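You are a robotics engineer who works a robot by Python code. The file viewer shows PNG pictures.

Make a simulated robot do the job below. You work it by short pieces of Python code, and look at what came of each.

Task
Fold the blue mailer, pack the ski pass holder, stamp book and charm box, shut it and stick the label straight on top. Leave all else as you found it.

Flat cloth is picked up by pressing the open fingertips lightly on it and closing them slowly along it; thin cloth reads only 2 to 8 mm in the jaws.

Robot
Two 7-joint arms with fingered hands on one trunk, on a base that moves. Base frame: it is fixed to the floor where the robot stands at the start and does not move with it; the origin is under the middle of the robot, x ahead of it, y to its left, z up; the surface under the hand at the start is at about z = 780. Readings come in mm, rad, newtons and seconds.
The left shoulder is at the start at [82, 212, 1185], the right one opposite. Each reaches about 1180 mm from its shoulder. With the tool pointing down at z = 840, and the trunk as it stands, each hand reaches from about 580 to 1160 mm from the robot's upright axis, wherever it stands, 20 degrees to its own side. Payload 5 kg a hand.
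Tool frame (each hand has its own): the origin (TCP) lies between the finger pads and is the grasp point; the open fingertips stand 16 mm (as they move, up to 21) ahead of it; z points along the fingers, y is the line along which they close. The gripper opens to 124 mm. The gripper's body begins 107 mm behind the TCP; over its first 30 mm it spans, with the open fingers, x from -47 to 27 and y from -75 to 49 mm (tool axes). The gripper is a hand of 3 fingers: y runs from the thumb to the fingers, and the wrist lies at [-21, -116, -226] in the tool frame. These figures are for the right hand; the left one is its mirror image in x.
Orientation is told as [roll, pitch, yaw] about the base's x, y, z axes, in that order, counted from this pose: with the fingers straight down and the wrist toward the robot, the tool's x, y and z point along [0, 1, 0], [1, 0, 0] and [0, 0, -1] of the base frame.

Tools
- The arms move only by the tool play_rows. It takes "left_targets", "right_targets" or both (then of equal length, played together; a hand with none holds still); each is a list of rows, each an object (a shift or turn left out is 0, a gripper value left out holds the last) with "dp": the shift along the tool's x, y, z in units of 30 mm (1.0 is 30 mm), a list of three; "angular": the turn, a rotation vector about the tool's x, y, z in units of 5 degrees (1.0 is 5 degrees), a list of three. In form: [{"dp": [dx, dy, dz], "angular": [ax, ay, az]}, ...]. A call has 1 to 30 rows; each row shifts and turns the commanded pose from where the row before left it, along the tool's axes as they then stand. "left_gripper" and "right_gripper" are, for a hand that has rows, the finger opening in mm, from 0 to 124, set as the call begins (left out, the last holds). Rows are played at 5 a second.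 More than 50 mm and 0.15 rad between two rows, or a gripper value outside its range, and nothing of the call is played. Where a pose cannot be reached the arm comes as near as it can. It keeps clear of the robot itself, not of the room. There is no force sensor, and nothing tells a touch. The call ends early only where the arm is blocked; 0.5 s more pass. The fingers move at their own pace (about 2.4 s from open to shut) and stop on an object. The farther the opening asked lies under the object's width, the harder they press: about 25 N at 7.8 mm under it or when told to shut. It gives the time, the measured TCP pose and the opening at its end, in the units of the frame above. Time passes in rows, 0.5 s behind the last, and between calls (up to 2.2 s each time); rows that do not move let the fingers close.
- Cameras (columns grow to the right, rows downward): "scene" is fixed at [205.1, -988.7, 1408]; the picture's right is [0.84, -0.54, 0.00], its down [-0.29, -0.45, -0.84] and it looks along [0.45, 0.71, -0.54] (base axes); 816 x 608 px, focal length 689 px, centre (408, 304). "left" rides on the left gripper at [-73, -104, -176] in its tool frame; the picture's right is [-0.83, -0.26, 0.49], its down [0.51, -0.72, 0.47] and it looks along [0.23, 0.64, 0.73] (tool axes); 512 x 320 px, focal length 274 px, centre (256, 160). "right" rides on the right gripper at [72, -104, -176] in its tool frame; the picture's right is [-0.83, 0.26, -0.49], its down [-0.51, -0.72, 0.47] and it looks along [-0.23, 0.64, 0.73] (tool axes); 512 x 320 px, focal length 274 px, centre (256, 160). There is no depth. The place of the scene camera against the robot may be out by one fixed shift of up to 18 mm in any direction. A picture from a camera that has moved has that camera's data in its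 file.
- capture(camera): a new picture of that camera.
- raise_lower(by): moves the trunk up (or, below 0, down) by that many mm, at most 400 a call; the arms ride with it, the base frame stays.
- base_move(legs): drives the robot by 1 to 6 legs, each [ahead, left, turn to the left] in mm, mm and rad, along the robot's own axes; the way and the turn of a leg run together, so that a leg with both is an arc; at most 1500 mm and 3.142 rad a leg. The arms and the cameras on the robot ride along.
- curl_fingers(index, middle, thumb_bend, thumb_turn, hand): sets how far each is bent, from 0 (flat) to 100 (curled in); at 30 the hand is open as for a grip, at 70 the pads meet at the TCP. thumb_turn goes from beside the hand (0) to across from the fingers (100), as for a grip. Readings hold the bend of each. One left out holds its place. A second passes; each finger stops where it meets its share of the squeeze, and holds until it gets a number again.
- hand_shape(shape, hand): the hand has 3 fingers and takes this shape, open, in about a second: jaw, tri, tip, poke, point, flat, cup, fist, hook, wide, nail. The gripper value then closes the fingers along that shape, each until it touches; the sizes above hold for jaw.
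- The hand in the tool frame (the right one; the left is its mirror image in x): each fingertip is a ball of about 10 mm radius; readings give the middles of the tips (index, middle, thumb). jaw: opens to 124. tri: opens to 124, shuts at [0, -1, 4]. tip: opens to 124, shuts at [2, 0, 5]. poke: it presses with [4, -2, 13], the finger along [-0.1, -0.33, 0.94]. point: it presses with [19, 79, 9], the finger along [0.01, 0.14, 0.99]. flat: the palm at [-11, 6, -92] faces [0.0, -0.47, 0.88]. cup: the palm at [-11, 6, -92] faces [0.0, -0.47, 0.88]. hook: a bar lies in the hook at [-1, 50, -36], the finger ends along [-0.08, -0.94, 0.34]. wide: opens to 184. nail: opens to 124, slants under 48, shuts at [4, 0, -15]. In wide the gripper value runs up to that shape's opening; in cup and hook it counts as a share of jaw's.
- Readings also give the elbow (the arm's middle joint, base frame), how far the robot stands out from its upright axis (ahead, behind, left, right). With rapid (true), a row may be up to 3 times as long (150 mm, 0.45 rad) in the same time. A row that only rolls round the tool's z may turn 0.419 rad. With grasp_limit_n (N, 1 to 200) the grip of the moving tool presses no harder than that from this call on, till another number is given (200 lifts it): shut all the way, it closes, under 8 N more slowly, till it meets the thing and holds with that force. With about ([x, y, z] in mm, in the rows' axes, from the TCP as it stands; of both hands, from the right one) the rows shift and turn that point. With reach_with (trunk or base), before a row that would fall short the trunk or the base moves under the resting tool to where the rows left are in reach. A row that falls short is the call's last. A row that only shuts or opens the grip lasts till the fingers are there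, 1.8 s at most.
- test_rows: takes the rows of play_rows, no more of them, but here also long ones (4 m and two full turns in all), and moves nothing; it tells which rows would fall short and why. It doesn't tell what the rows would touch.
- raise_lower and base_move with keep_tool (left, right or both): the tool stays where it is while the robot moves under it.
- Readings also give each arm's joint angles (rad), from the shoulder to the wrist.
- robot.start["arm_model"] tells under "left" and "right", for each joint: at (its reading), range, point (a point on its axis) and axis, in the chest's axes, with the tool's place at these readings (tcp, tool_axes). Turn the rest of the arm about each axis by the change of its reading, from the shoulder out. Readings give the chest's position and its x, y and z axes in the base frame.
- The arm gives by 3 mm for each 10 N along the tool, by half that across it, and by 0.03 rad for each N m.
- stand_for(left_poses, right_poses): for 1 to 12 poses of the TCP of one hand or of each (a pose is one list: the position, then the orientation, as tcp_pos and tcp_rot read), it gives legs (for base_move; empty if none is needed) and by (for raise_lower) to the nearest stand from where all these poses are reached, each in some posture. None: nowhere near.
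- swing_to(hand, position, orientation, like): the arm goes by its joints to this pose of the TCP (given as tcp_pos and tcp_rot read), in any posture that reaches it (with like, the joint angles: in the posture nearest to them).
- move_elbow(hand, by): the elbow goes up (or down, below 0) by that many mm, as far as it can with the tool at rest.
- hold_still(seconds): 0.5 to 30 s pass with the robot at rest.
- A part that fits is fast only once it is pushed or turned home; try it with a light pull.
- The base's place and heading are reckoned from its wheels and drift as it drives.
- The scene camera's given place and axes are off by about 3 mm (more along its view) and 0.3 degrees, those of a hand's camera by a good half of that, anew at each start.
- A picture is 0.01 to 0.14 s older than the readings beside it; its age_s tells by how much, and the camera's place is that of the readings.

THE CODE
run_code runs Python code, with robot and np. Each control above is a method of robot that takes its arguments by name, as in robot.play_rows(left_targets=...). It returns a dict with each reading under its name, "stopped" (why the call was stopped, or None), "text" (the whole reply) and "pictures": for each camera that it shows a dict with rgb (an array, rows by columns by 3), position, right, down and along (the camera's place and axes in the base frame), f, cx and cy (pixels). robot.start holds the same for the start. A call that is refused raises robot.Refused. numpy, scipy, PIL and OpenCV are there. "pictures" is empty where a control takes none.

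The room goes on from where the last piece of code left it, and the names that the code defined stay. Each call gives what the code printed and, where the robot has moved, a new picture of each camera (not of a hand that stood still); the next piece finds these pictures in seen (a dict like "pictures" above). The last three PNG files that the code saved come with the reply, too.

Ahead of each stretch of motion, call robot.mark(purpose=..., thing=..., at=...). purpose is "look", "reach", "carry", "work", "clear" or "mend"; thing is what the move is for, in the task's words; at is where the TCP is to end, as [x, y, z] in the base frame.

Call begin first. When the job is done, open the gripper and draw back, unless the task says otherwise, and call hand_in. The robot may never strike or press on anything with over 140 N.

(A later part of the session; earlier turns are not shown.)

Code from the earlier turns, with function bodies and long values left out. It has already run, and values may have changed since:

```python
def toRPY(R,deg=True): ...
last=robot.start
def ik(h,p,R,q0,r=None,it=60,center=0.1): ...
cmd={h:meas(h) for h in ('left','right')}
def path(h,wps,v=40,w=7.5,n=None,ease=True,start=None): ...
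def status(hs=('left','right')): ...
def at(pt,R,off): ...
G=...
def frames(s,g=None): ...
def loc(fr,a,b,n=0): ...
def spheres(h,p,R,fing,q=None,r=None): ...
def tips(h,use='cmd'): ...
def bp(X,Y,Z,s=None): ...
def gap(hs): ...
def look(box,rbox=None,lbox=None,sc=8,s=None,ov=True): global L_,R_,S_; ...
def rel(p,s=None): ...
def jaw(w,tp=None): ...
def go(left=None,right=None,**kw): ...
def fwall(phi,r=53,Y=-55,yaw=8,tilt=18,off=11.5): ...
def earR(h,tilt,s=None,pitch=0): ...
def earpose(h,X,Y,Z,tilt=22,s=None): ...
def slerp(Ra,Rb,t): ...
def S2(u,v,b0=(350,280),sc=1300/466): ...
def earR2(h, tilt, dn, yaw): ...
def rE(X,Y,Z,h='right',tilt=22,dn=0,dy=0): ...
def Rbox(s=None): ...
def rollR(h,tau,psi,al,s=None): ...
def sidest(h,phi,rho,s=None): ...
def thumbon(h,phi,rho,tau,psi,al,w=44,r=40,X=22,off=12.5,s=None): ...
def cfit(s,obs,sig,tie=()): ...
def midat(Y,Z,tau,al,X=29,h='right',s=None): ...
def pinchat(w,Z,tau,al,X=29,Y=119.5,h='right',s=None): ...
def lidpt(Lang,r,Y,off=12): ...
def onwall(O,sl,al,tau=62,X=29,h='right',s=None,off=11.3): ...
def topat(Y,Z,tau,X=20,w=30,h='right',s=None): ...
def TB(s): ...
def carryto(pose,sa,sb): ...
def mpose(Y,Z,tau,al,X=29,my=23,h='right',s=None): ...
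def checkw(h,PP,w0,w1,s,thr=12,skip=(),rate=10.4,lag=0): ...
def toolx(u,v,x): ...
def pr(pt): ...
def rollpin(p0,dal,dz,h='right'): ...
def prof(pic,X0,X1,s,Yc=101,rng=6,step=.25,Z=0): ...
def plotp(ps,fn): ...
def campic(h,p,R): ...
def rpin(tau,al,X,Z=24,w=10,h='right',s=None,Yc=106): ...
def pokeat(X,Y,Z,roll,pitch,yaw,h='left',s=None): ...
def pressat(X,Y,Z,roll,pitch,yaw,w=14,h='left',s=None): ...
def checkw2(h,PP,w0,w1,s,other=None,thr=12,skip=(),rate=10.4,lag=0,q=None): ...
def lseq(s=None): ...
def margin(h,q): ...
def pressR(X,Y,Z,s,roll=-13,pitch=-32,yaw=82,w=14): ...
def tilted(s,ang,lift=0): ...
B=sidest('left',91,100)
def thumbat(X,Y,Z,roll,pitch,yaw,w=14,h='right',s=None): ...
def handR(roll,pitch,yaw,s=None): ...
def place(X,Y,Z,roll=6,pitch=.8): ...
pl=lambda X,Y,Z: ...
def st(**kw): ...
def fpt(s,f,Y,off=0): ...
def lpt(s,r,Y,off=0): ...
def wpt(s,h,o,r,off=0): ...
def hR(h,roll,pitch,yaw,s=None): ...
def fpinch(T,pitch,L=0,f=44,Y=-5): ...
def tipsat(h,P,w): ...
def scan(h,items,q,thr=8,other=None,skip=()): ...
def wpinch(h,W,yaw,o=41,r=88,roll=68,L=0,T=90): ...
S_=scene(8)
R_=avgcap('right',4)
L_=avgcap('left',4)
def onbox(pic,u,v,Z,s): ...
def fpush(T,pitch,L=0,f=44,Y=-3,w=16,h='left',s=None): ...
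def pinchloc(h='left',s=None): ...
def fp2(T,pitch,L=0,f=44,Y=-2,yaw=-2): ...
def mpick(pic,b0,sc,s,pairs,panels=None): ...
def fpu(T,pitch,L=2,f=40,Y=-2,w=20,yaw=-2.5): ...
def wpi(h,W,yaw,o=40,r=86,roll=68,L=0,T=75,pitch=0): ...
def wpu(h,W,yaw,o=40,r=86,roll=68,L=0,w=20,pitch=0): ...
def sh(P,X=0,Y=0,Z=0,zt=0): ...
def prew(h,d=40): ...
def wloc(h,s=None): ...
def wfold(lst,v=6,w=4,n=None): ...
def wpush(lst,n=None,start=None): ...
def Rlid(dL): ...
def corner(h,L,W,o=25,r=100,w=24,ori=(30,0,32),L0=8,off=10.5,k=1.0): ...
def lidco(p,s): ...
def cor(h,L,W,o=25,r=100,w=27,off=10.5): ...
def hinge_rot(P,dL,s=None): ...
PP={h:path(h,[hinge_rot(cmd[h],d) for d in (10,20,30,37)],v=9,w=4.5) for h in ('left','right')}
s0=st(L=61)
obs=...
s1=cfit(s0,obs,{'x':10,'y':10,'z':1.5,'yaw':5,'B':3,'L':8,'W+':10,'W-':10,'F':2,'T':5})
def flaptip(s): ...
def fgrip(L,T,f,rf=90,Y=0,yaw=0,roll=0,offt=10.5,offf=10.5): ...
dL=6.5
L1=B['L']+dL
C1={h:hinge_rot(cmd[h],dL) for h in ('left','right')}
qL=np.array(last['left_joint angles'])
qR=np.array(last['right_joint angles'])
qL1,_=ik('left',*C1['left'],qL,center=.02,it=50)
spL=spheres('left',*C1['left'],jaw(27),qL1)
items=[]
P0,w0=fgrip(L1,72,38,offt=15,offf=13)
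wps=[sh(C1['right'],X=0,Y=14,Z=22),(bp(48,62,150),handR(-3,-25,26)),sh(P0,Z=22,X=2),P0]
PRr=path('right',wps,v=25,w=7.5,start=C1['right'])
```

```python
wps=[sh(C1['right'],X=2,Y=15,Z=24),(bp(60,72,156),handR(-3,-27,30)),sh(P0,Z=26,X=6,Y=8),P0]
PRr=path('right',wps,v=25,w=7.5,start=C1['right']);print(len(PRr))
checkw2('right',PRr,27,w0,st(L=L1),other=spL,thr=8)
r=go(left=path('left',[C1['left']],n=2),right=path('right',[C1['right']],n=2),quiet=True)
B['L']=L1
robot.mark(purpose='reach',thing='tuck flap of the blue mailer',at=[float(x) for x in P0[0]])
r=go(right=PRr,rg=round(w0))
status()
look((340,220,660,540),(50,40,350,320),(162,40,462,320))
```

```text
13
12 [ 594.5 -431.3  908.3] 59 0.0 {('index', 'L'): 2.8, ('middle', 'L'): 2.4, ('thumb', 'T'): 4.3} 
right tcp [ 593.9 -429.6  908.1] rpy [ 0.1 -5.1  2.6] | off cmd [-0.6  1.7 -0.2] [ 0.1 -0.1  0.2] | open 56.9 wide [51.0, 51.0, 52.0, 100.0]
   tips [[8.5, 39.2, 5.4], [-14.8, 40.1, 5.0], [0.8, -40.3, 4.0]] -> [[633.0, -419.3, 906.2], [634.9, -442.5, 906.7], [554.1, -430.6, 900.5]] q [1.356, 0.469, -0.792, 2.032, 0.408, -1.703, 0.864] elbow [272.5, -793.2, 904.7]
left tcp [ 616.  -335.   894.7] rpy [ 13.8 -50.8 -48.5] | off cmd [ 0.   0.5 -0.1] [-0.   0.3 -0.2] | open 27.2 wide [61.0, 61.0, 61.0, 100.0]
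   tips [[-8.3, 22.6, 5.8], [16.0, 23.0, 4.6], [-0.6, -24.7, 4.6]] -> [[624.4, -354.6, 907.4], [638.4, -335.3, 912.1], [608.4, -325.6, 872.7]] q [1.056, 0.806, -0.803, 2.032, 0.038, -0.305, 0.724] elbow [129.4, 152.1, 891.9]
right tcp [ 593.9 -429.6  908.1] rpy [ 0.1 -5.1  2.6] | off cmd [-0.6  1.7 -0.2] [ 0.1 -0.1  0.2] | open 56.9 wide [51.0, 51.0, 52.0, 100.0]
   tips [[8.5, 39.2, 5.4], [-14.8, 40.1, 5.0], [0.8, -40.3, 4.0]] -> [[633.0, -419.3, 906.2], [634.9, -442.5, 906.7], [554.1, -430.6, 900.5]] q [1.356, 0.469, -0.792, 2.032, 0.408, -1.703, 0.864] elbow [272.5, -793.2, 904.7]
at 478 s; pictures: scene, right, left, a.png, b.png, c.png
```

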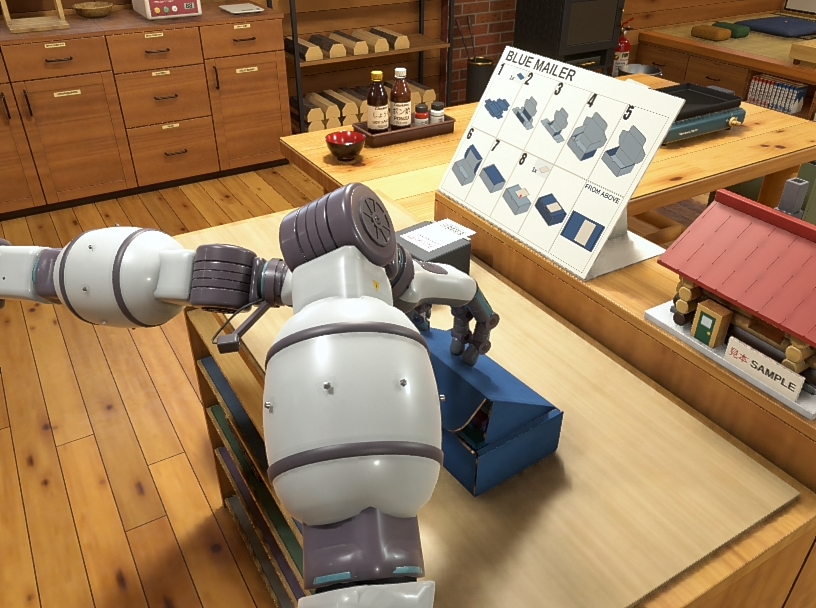

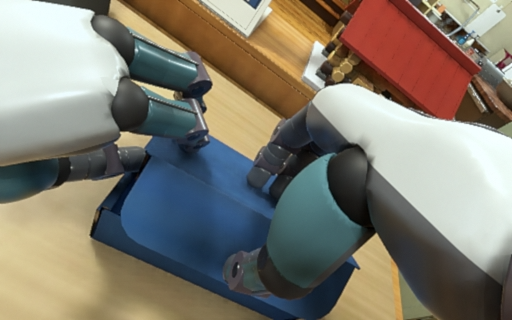

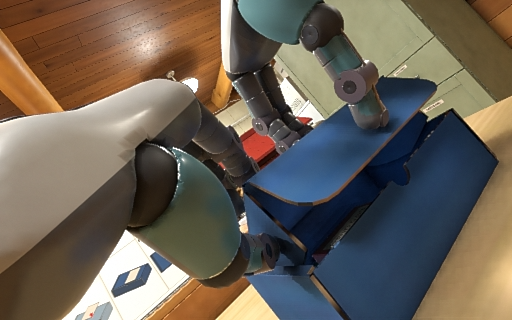

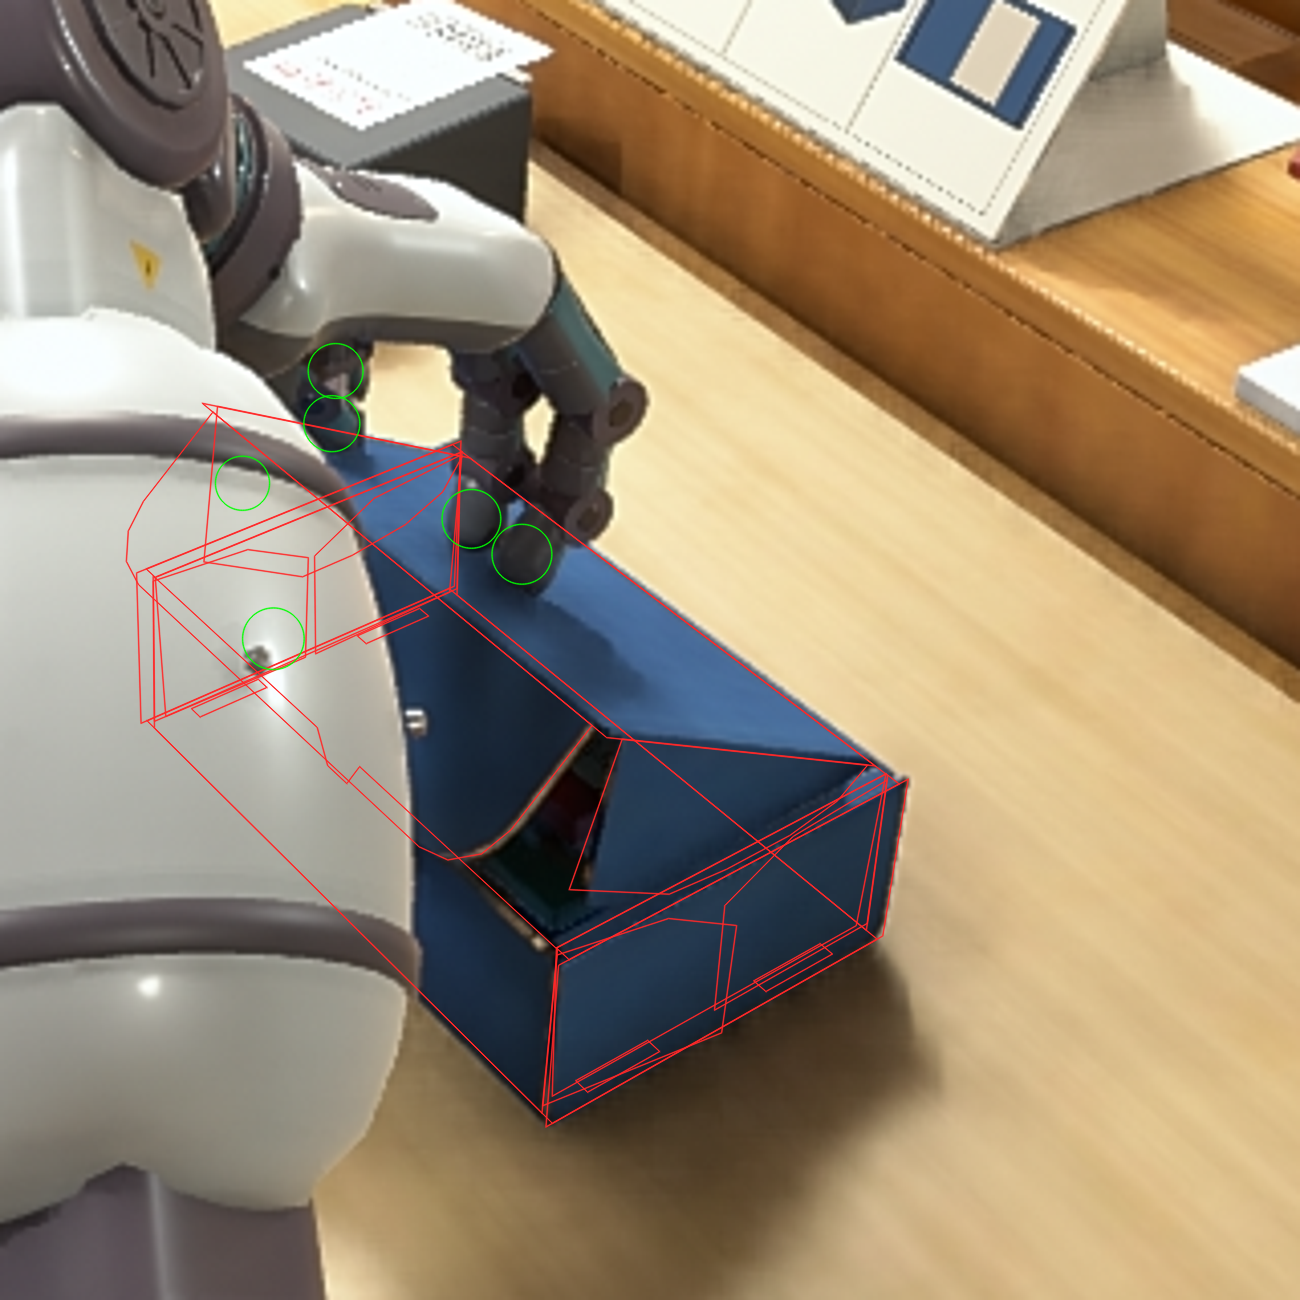

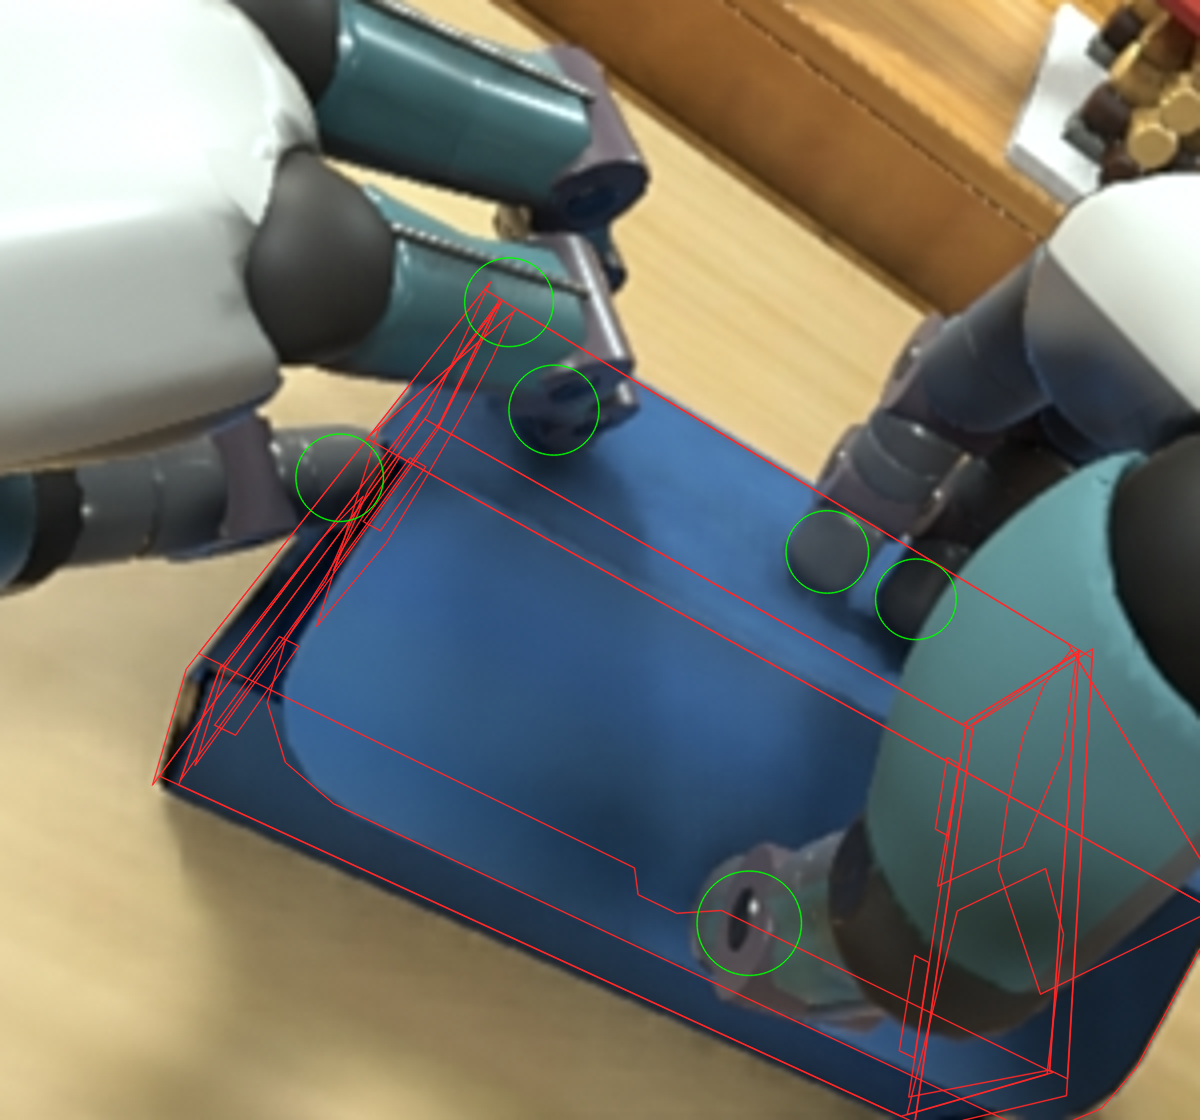

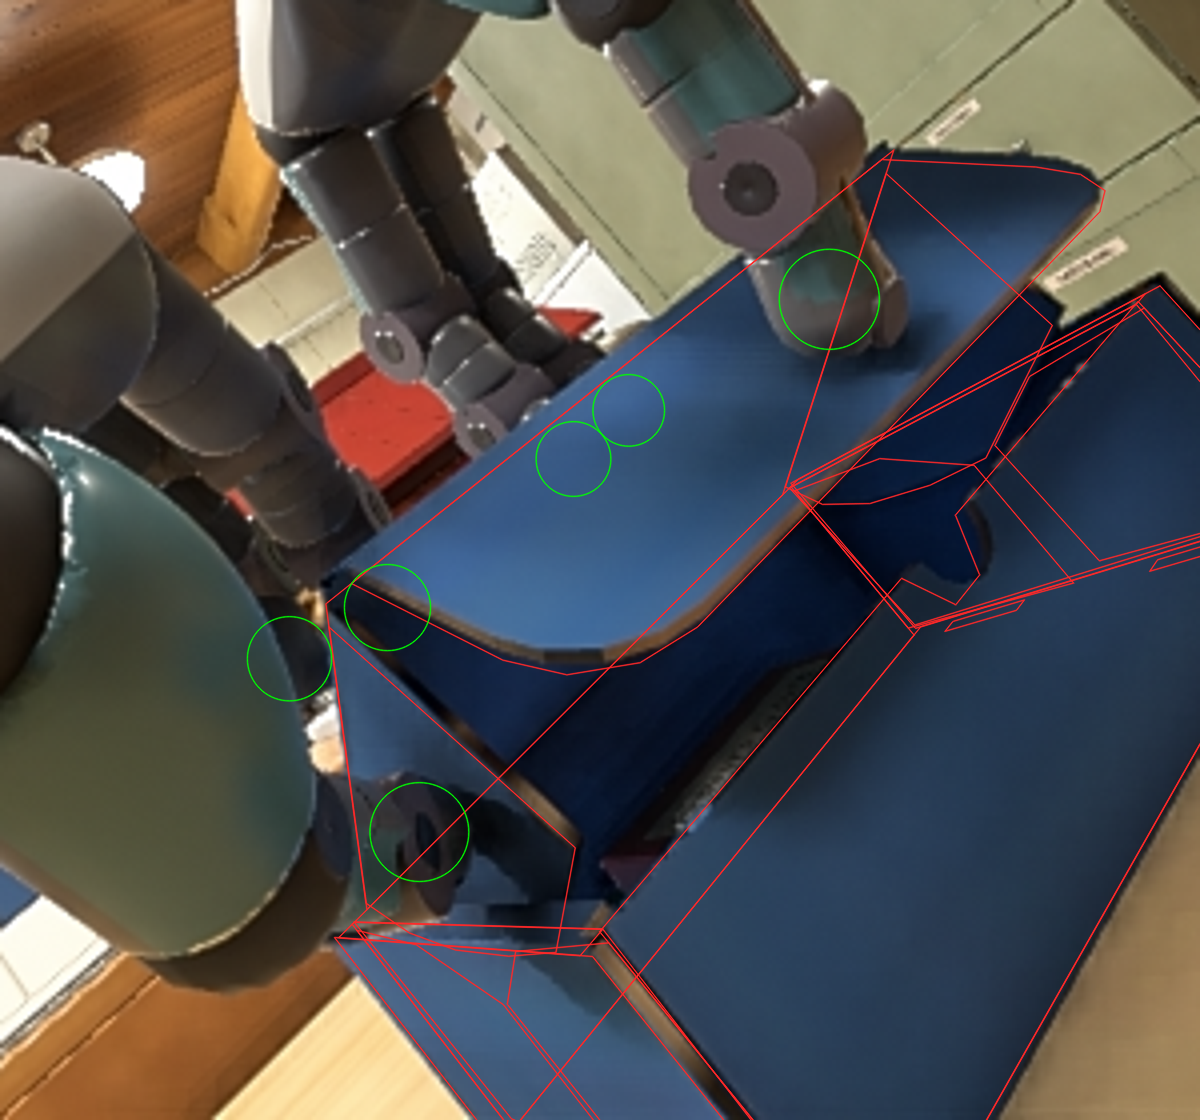

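```python
Pa,wa=fgrip(L1,91,36);Pb,wb=fgrip(L1,113,33)
robot.mark(purpose='work',thing='tuck the flap of the blue mailer in',at=[float(x) for x in fgrip(70,109,33)[0][0]])
r=go(right=path('right',[Pa],n=2),rg=round(wa),quiet=True)
r=go(right=path('right',[Pb],n=2),rg=round(wb))
status(['left'])
print([lidco(t,B) for t in tips('right','meas')])
look((380,280,620,520),(50,40,350,320),(162,40,462,320),s=st(T=112))
```

```text
right tcp [ 603.7 -430.8  899.1] rpy [  0.2 -22.2   2.6] | off cmd [-0.7  0.1  0.9] [0.1 0.2 0.2] | open 44.7 wide [56.0, 55.0, 56.0, 100.0]
   tips [[9.1, 31.2, 5.6], [-14.5, 33.1, 5.0], [0.3, -30.4, 2.7]] -> [[634.2, -420.3, 905.7], [636.9, -443.8, 907.0], [576.6, -431.7, 885.1]] q [1.246, 0.532, -0.848, 2.124, 0.105, -1.478, 0.934] elbow [228.9, -819.1, 876.4]
left tcp [ 616.  -335.   894.6] rpy [ 13.9 -50.9 -48.5] | off cmd [ 0.   0.5 -0.2] [-0.1  0.2 -0.1] | open 26.0 wide [62.0, 61.0, 62.0, 100.0]
   tips [[-8.3, 22.6, 5.8], [16.0, 23.0, 4.6], [-0.6, -24.7, 4.6]] -> [[624.4, -354.5, 907.3], [638.4, -335.2, 912.0], [608.4, -325.7, 872.5]] q [1.058, 0.806, -0.803, 2.03, 0.038, -0.305, 0.724] elbow [129.4, 152.1, 891.9]
[array([ 89.1,  -9.3, -12.6]), array([ 88.3,  14.3, -14.5]), array([128.9,  -0.4,  34.5])]
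at 480 s; pictures: scene, right, a.png, b.png, c.png
```

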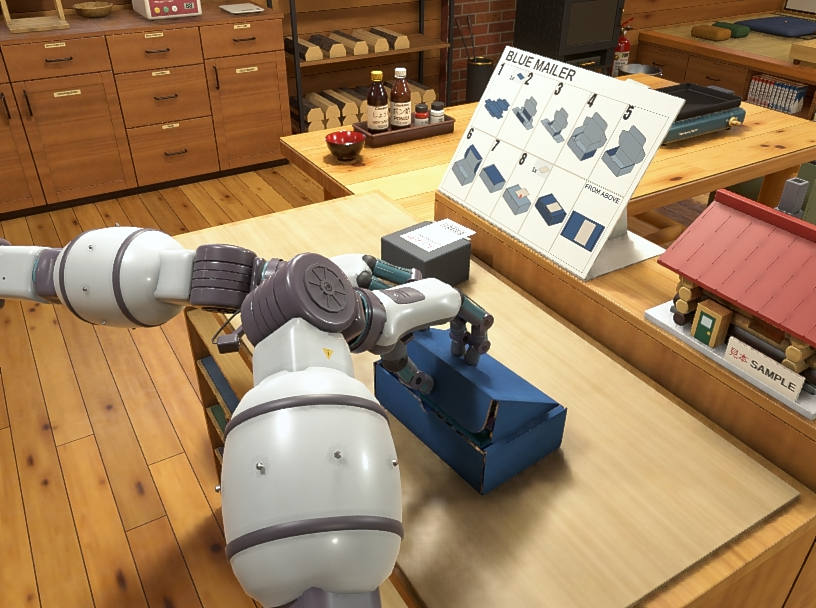

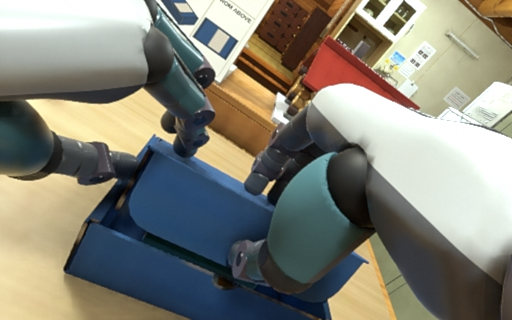

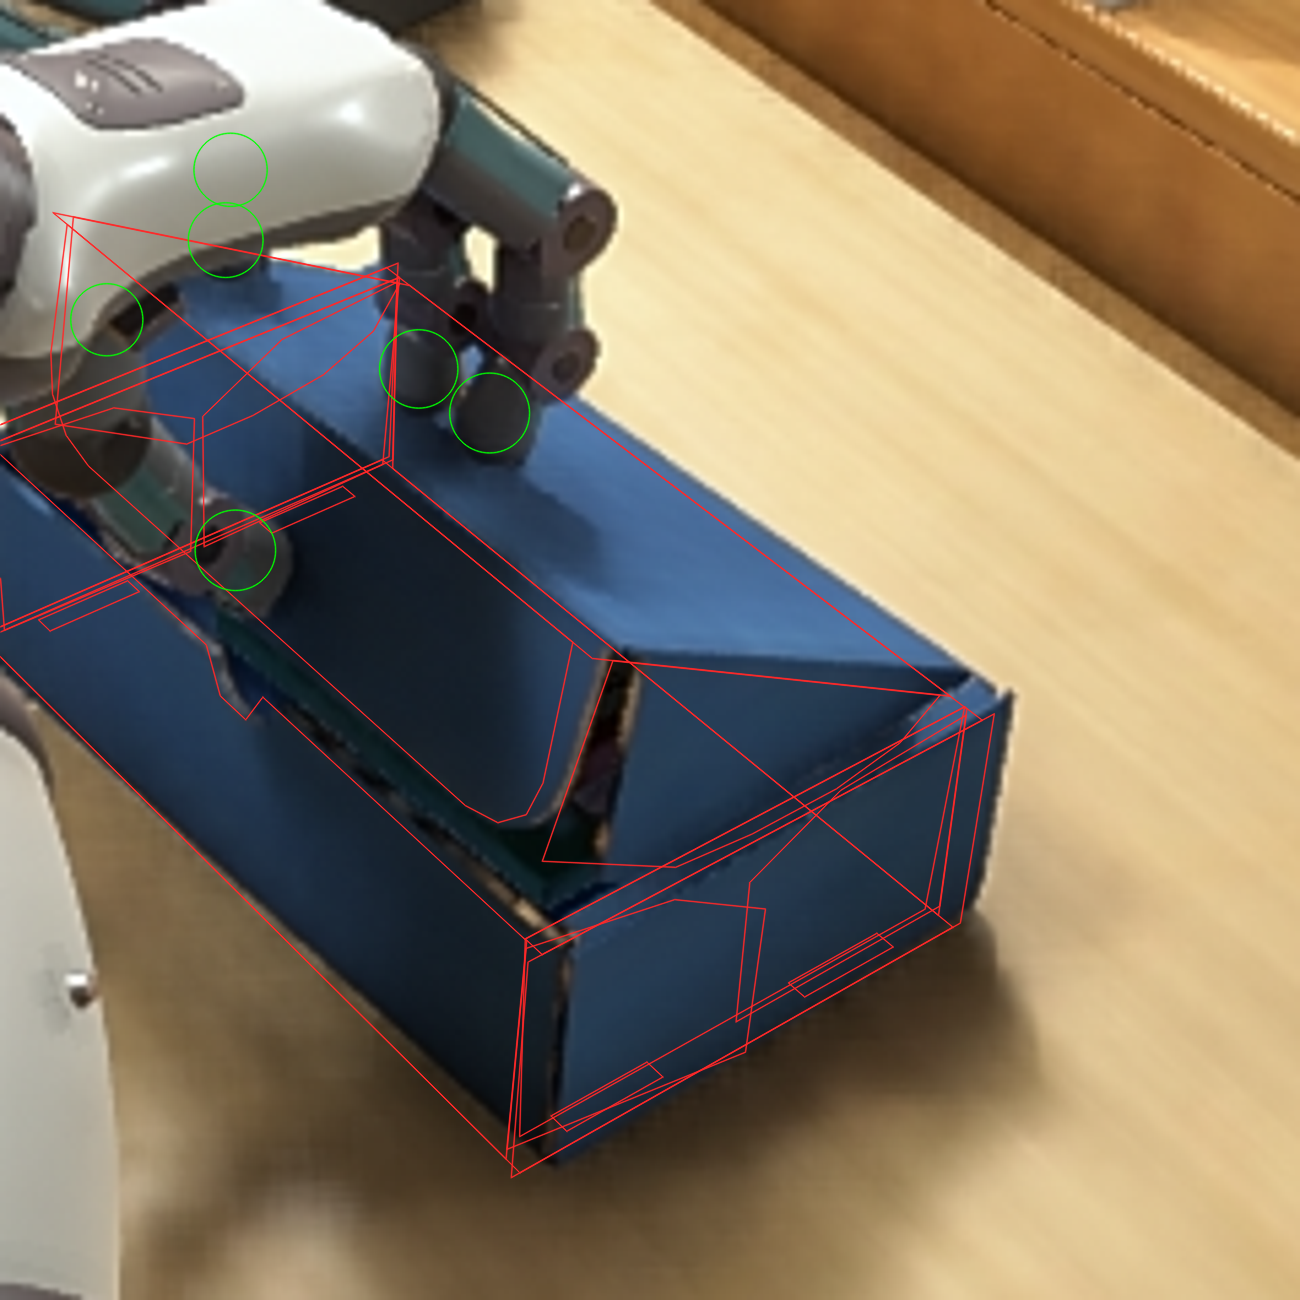

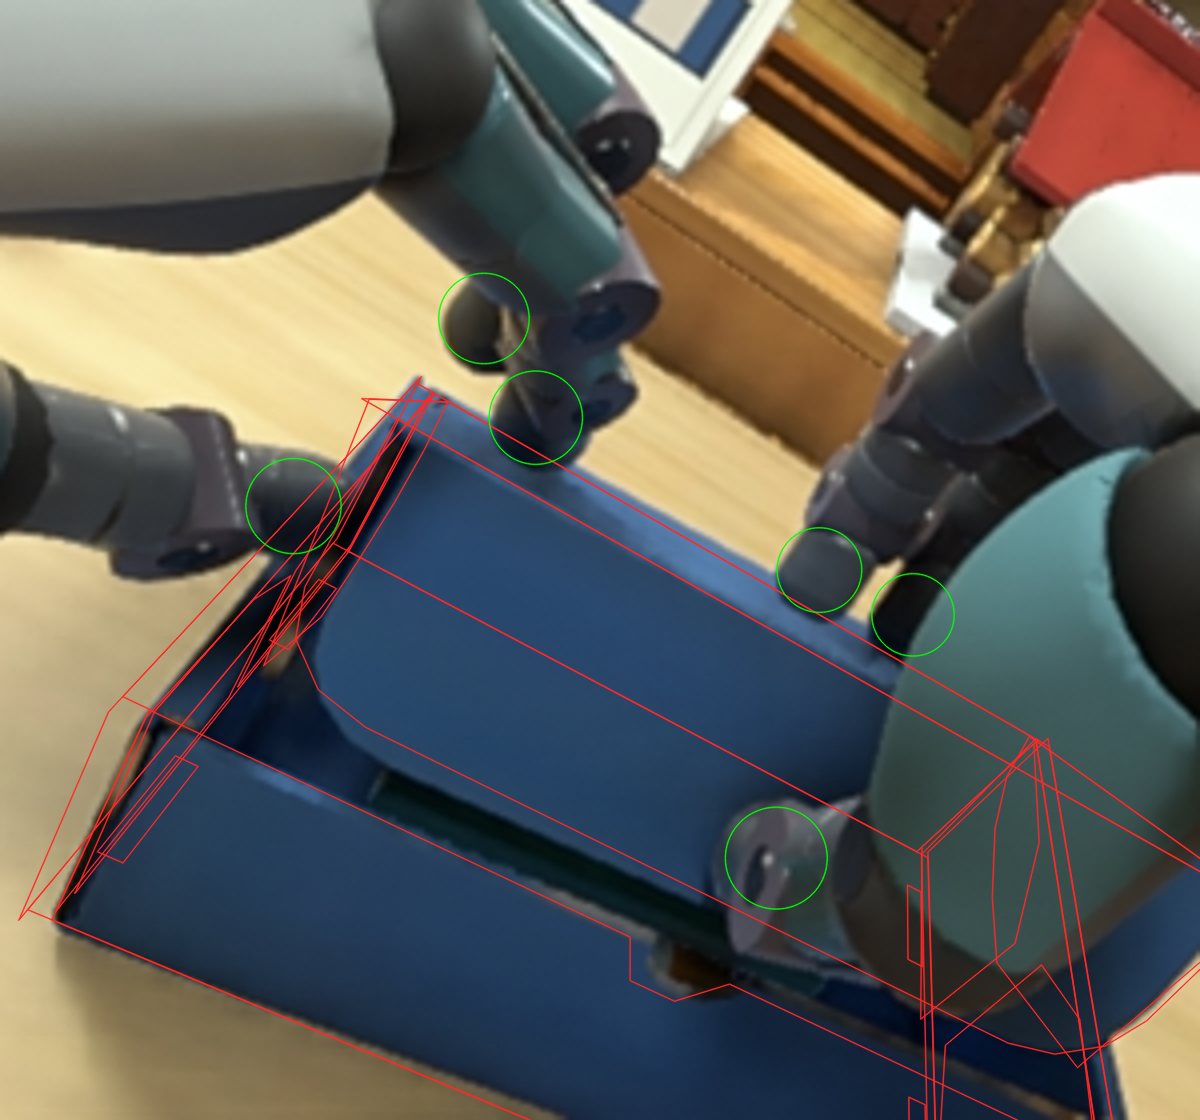

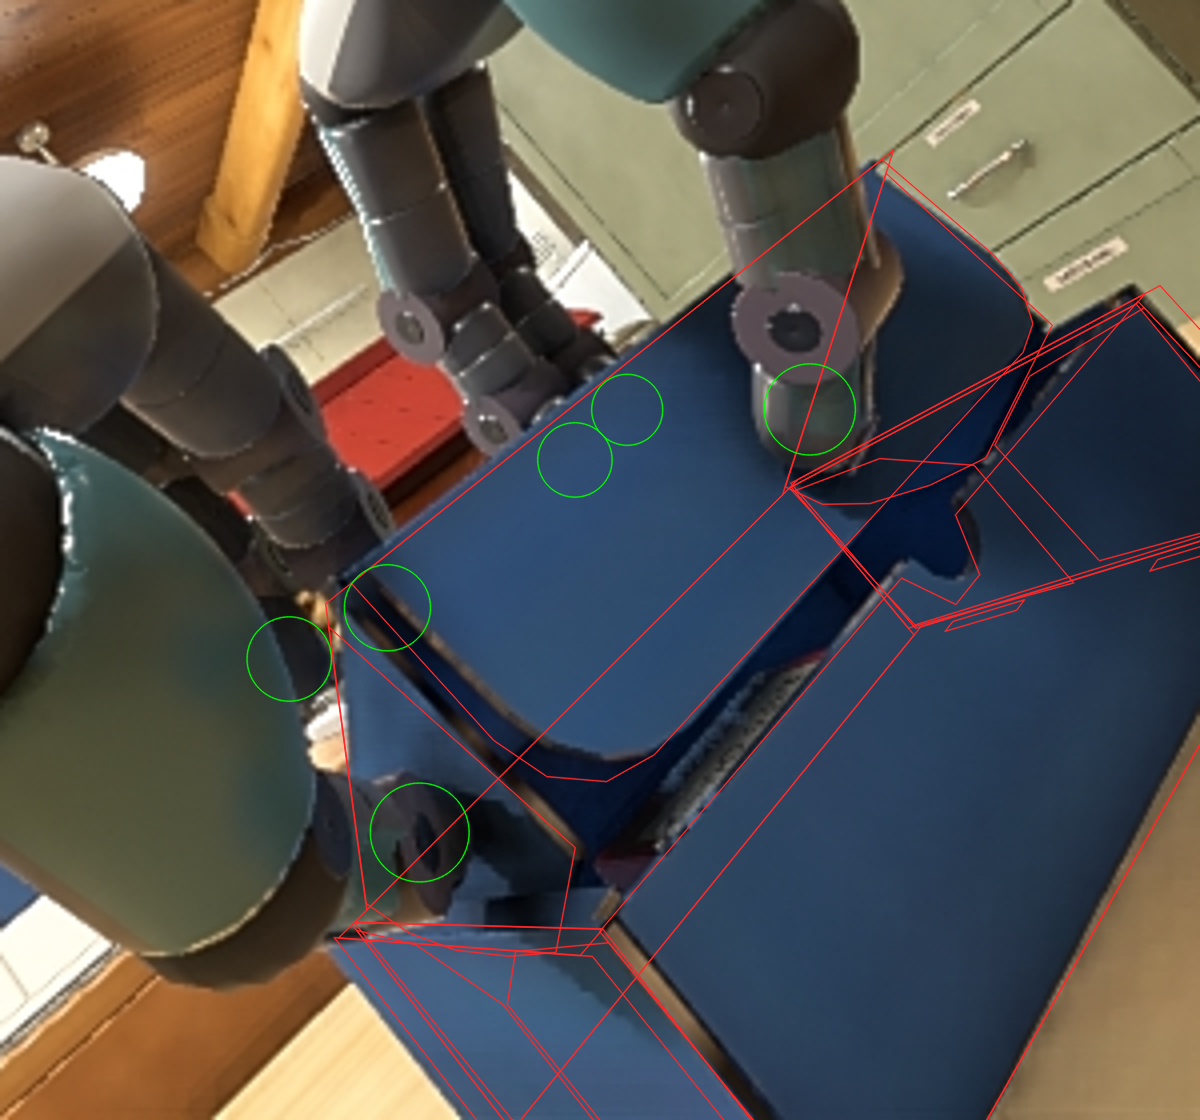

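```python
s0=st(T=112)
obs=[mpick(S_,(380,280),1300/240,s0,[(511,1177,553,1167,'base'),(527,962,575,944,'O+'),(994,714,1013,692,'O+'),(961,923,978,906,'base'),(573,642,612,650,'T'),(498,822,518,824,'T'),(263,697,268,697,'F')]),
     mpick(R_,(50,40),4,s0,[(19,920,54,925,'base'),(108,712,140,718,'O-'),(319,690,330,708,'T'),(366,728,368,753,'T'),(630,937,655,945,'F')]),
     mpick(L_,(162,40),4,s0,[(603,930,615,895,'F'),(1160,286,1135,286,'O+'),(902,578,903,560,'F'),(955,515,948,505,'F'),(327,604,335,582,'L'),(893,151,873,160,'L'),(607,781,622,760,'T'),(547,776,557,752,'T'),(335,938,330,937,'O-')])]
s1=cfit(s0,obs,{'x':10,'y':10,'z':1.5,'yaw':5,'B':3,'L':8,'F':3,'T':10,'ry':2,'rx':1})
print(rel(fpt(s1,G['fl'],0),s1).round(1),rel(loc(frames(s1)['F'],G['hf'],20,0),s1).round(1))
print([lidco(t,s1) for t in tips('right','meas')],[lidco(t,s1) for t in tips('left','meas')])
look((380,280,620,520),(50,40,350,320),(162,40,462,320),s=s1)
```

```text
far (511, 1177, 553, 1167, 'base') ('base', np.float64(65.5755749773549), 109) [ 520. 1173.]
far (961, 923, 978, 906, 'base') ('base', np.float64(-65.5755749773549), 109) [953. 927.]
far (19, 920, 54, 925, 'base') ('base', np.float64(65.5755749773549), -109) [ 28. 910.]
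{'x': 644.2, 'y': -430.6, 'z': 787.3, 'yaw': -175.3, 'B': 90.5, 'L': 59.9, 'F': 89.5, 'T': 107.5, 'ry': -0.2, 'rx': -0.1} err [0.9 1.9 0.9 1.4 2.5 0.2 2.  2.5 2.6 0.6 3.6 1.9 1.3 0.6 0.5 2.  1.  0.6 1.4 2.2 1. ]
[60.  -0.  73.3] [66.1 20.  64.7]
[array([ 91.4, -11.3, -10.1]), array([ 91.4,  12.4, -11.5]), array([131.8,  -4.5,  36.8])] [array([ 96. , -77.6,  -9.1]), array([ 84.9, -95.7, -21. ]), array([  90.5, -107.6,   27.8])]
at 480 s; pictures: a.png, b.png, c.png
```

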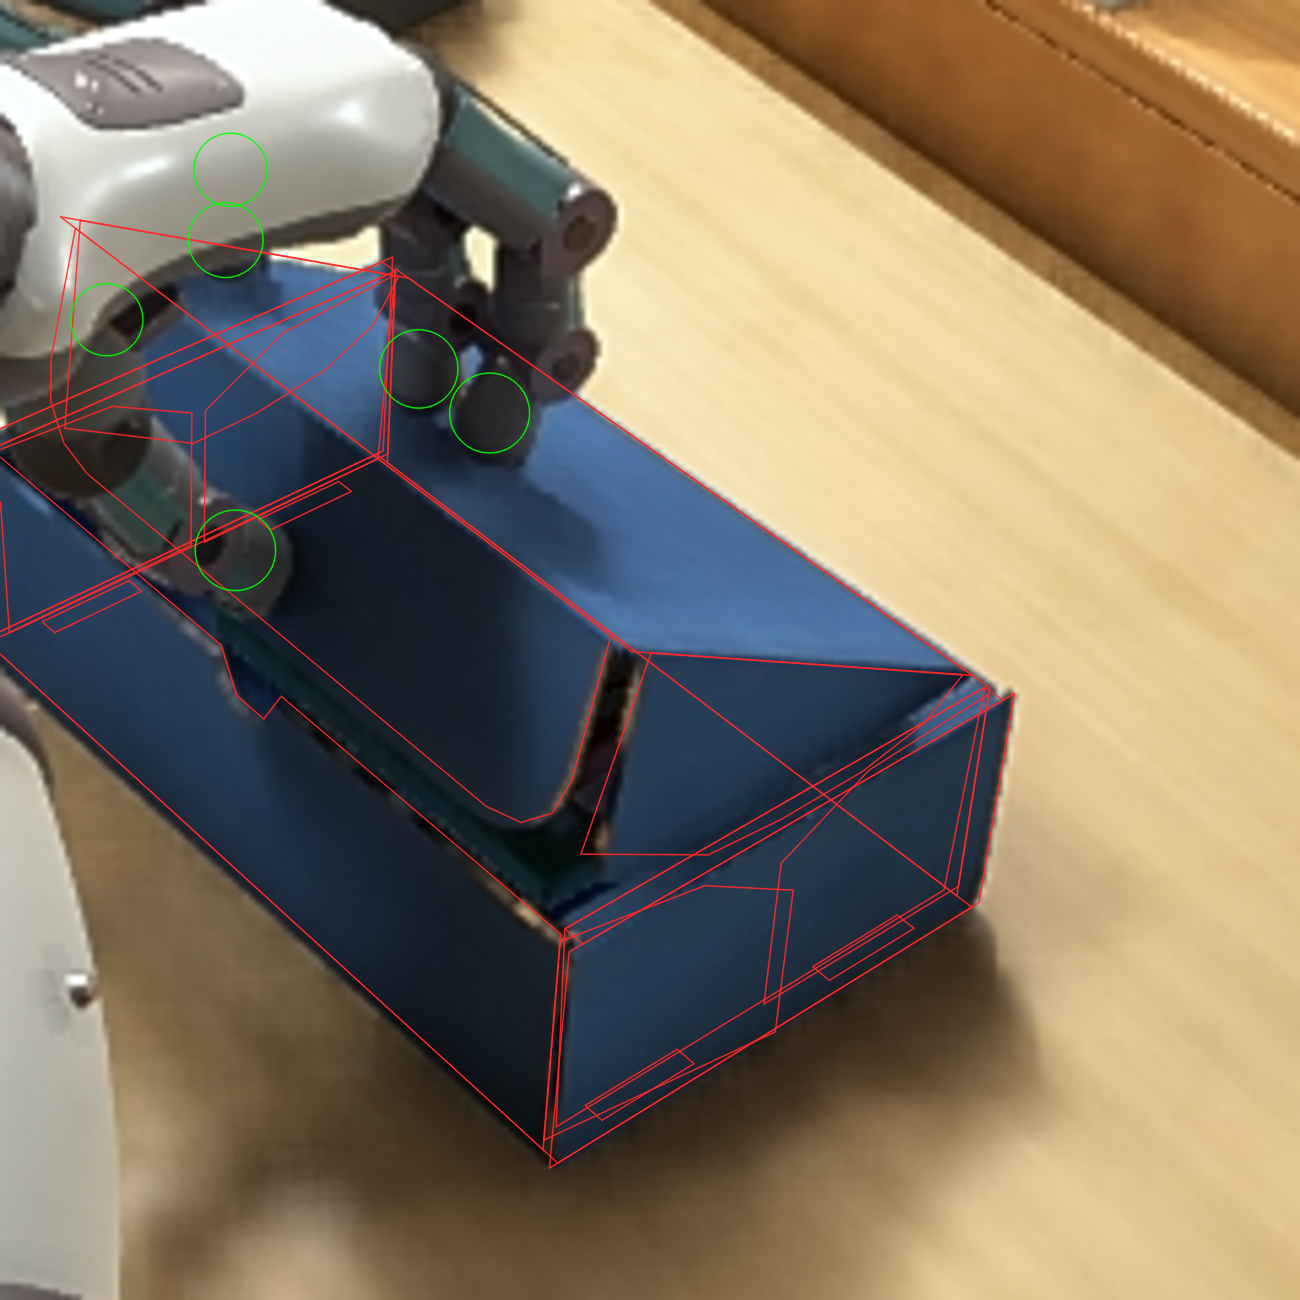

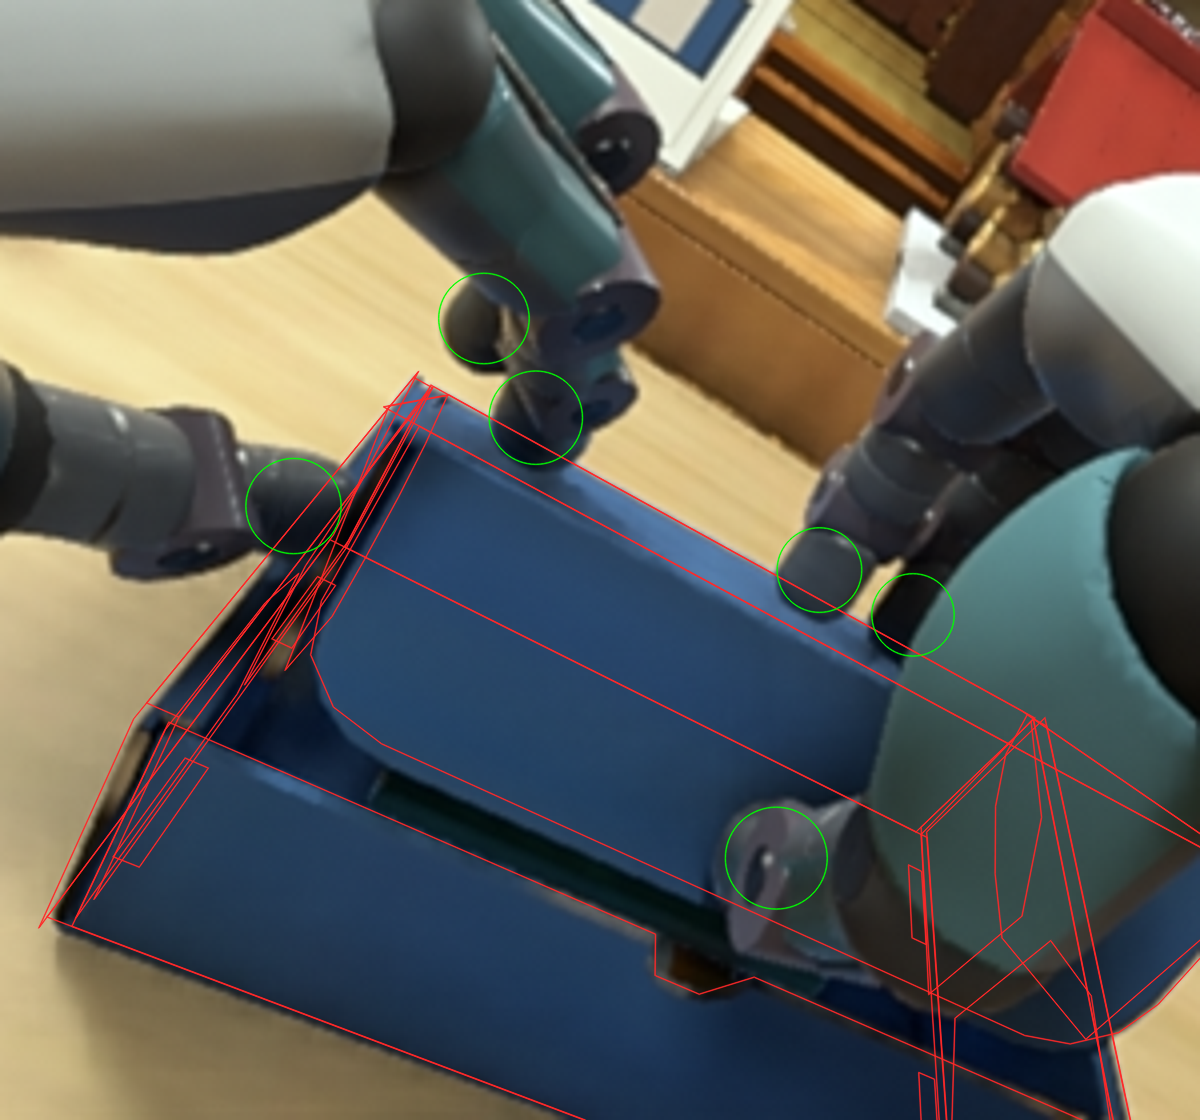

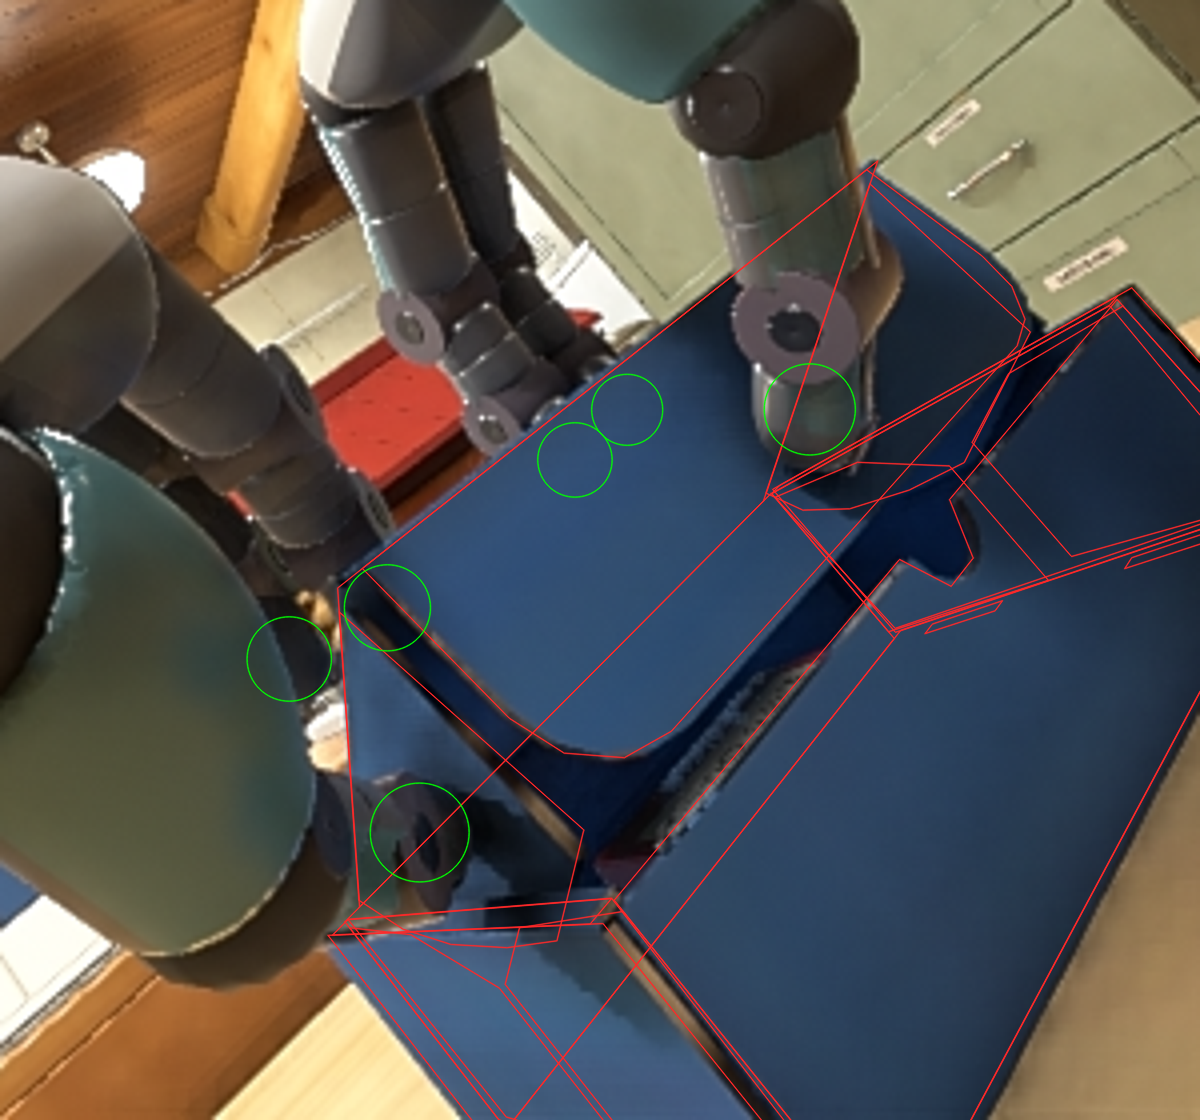

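```python
B.update({k:float(s1[k]) for k in ('x','y','yaw','B','L','z','T','F')})
Pn,wn=fgrip(B['L']+3.5,118,34,rf=91,Y=-2,yaw=-1,offf=9.5)
print(wn,rel(Pn[0]),toRPY(Pn[1]),rel(cmd['right'][0]),toRPY(cmd['right'][1]))
r=go(right=path('right',[Pn],n=3),left=path('left',[hinge_rot(cmd['left'],3)],n=3),rg=round(wn)-1)
print([lidco(t,st(L=63.4)) for t in tips('right','meas')])
look((380,280,620,520),(50,100,350,320),(162,40,462,320),s=st(T=114,L=63.4))
```

```text
35.30962420589862 [ 38.6  -1.6 103.9] [  0.  -30.    3.7] [ 39.7  -2.9 110.9] [ -0.  -22.5   2.5]
left tcp [ 613.7 -334.5  890.3] rpy [ 17.9 -52.7 -51.6] | off cmd [-0.2  1.2  0.1] [-0.1  0.1  0. ] | open 26.1 wide [61.0, 61.0, 62.0, 100.0]
   tips [[-9.7, 23.5, 5.1], [16.0, 23.0, 4.6], [0.1, -24.0, 3.8]] -> [[620.4, -355.3, 904.2], [635.1, -334.7, 908.9], [607.4, -324.5, 869.0]] q [0.997, 0.78, -0.756, 2.026, -0.03, -0.265, 0.707] elbow [117.9, 141.6, 877.3]
right tcp [ 606.2 -430.8  892.4] rpy [ -0.  -29.9   3.8] | off cmd [0.5 1.3 1.2] [-0.   0.2  0.1] | open 38.3 wide [58.0, 57.0, 59.0, 100.0]
   tips [[8.1, 27.5, 4.6], [-15.3, 30.1, 5.3], [0.4, -27.8, 2.8]] -> [[631.7, -421.0, 902.1], [635.9, -444.2, 902.8], [583.5, -431.9, 876.1]] q [1.196, 0.567, -0.881, 2.145, -0.045, -1.351, 0.983] elbow [205.6, -832.2, 865.9]
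[array([ 90.9, -10.6, -11.5]), array([ 89.2,  12.9, -13.1]), array([123.5,  -3.6,  33.3])]
at 481 s; pictures: scene, right, left, a.png, b.png, c.png
```

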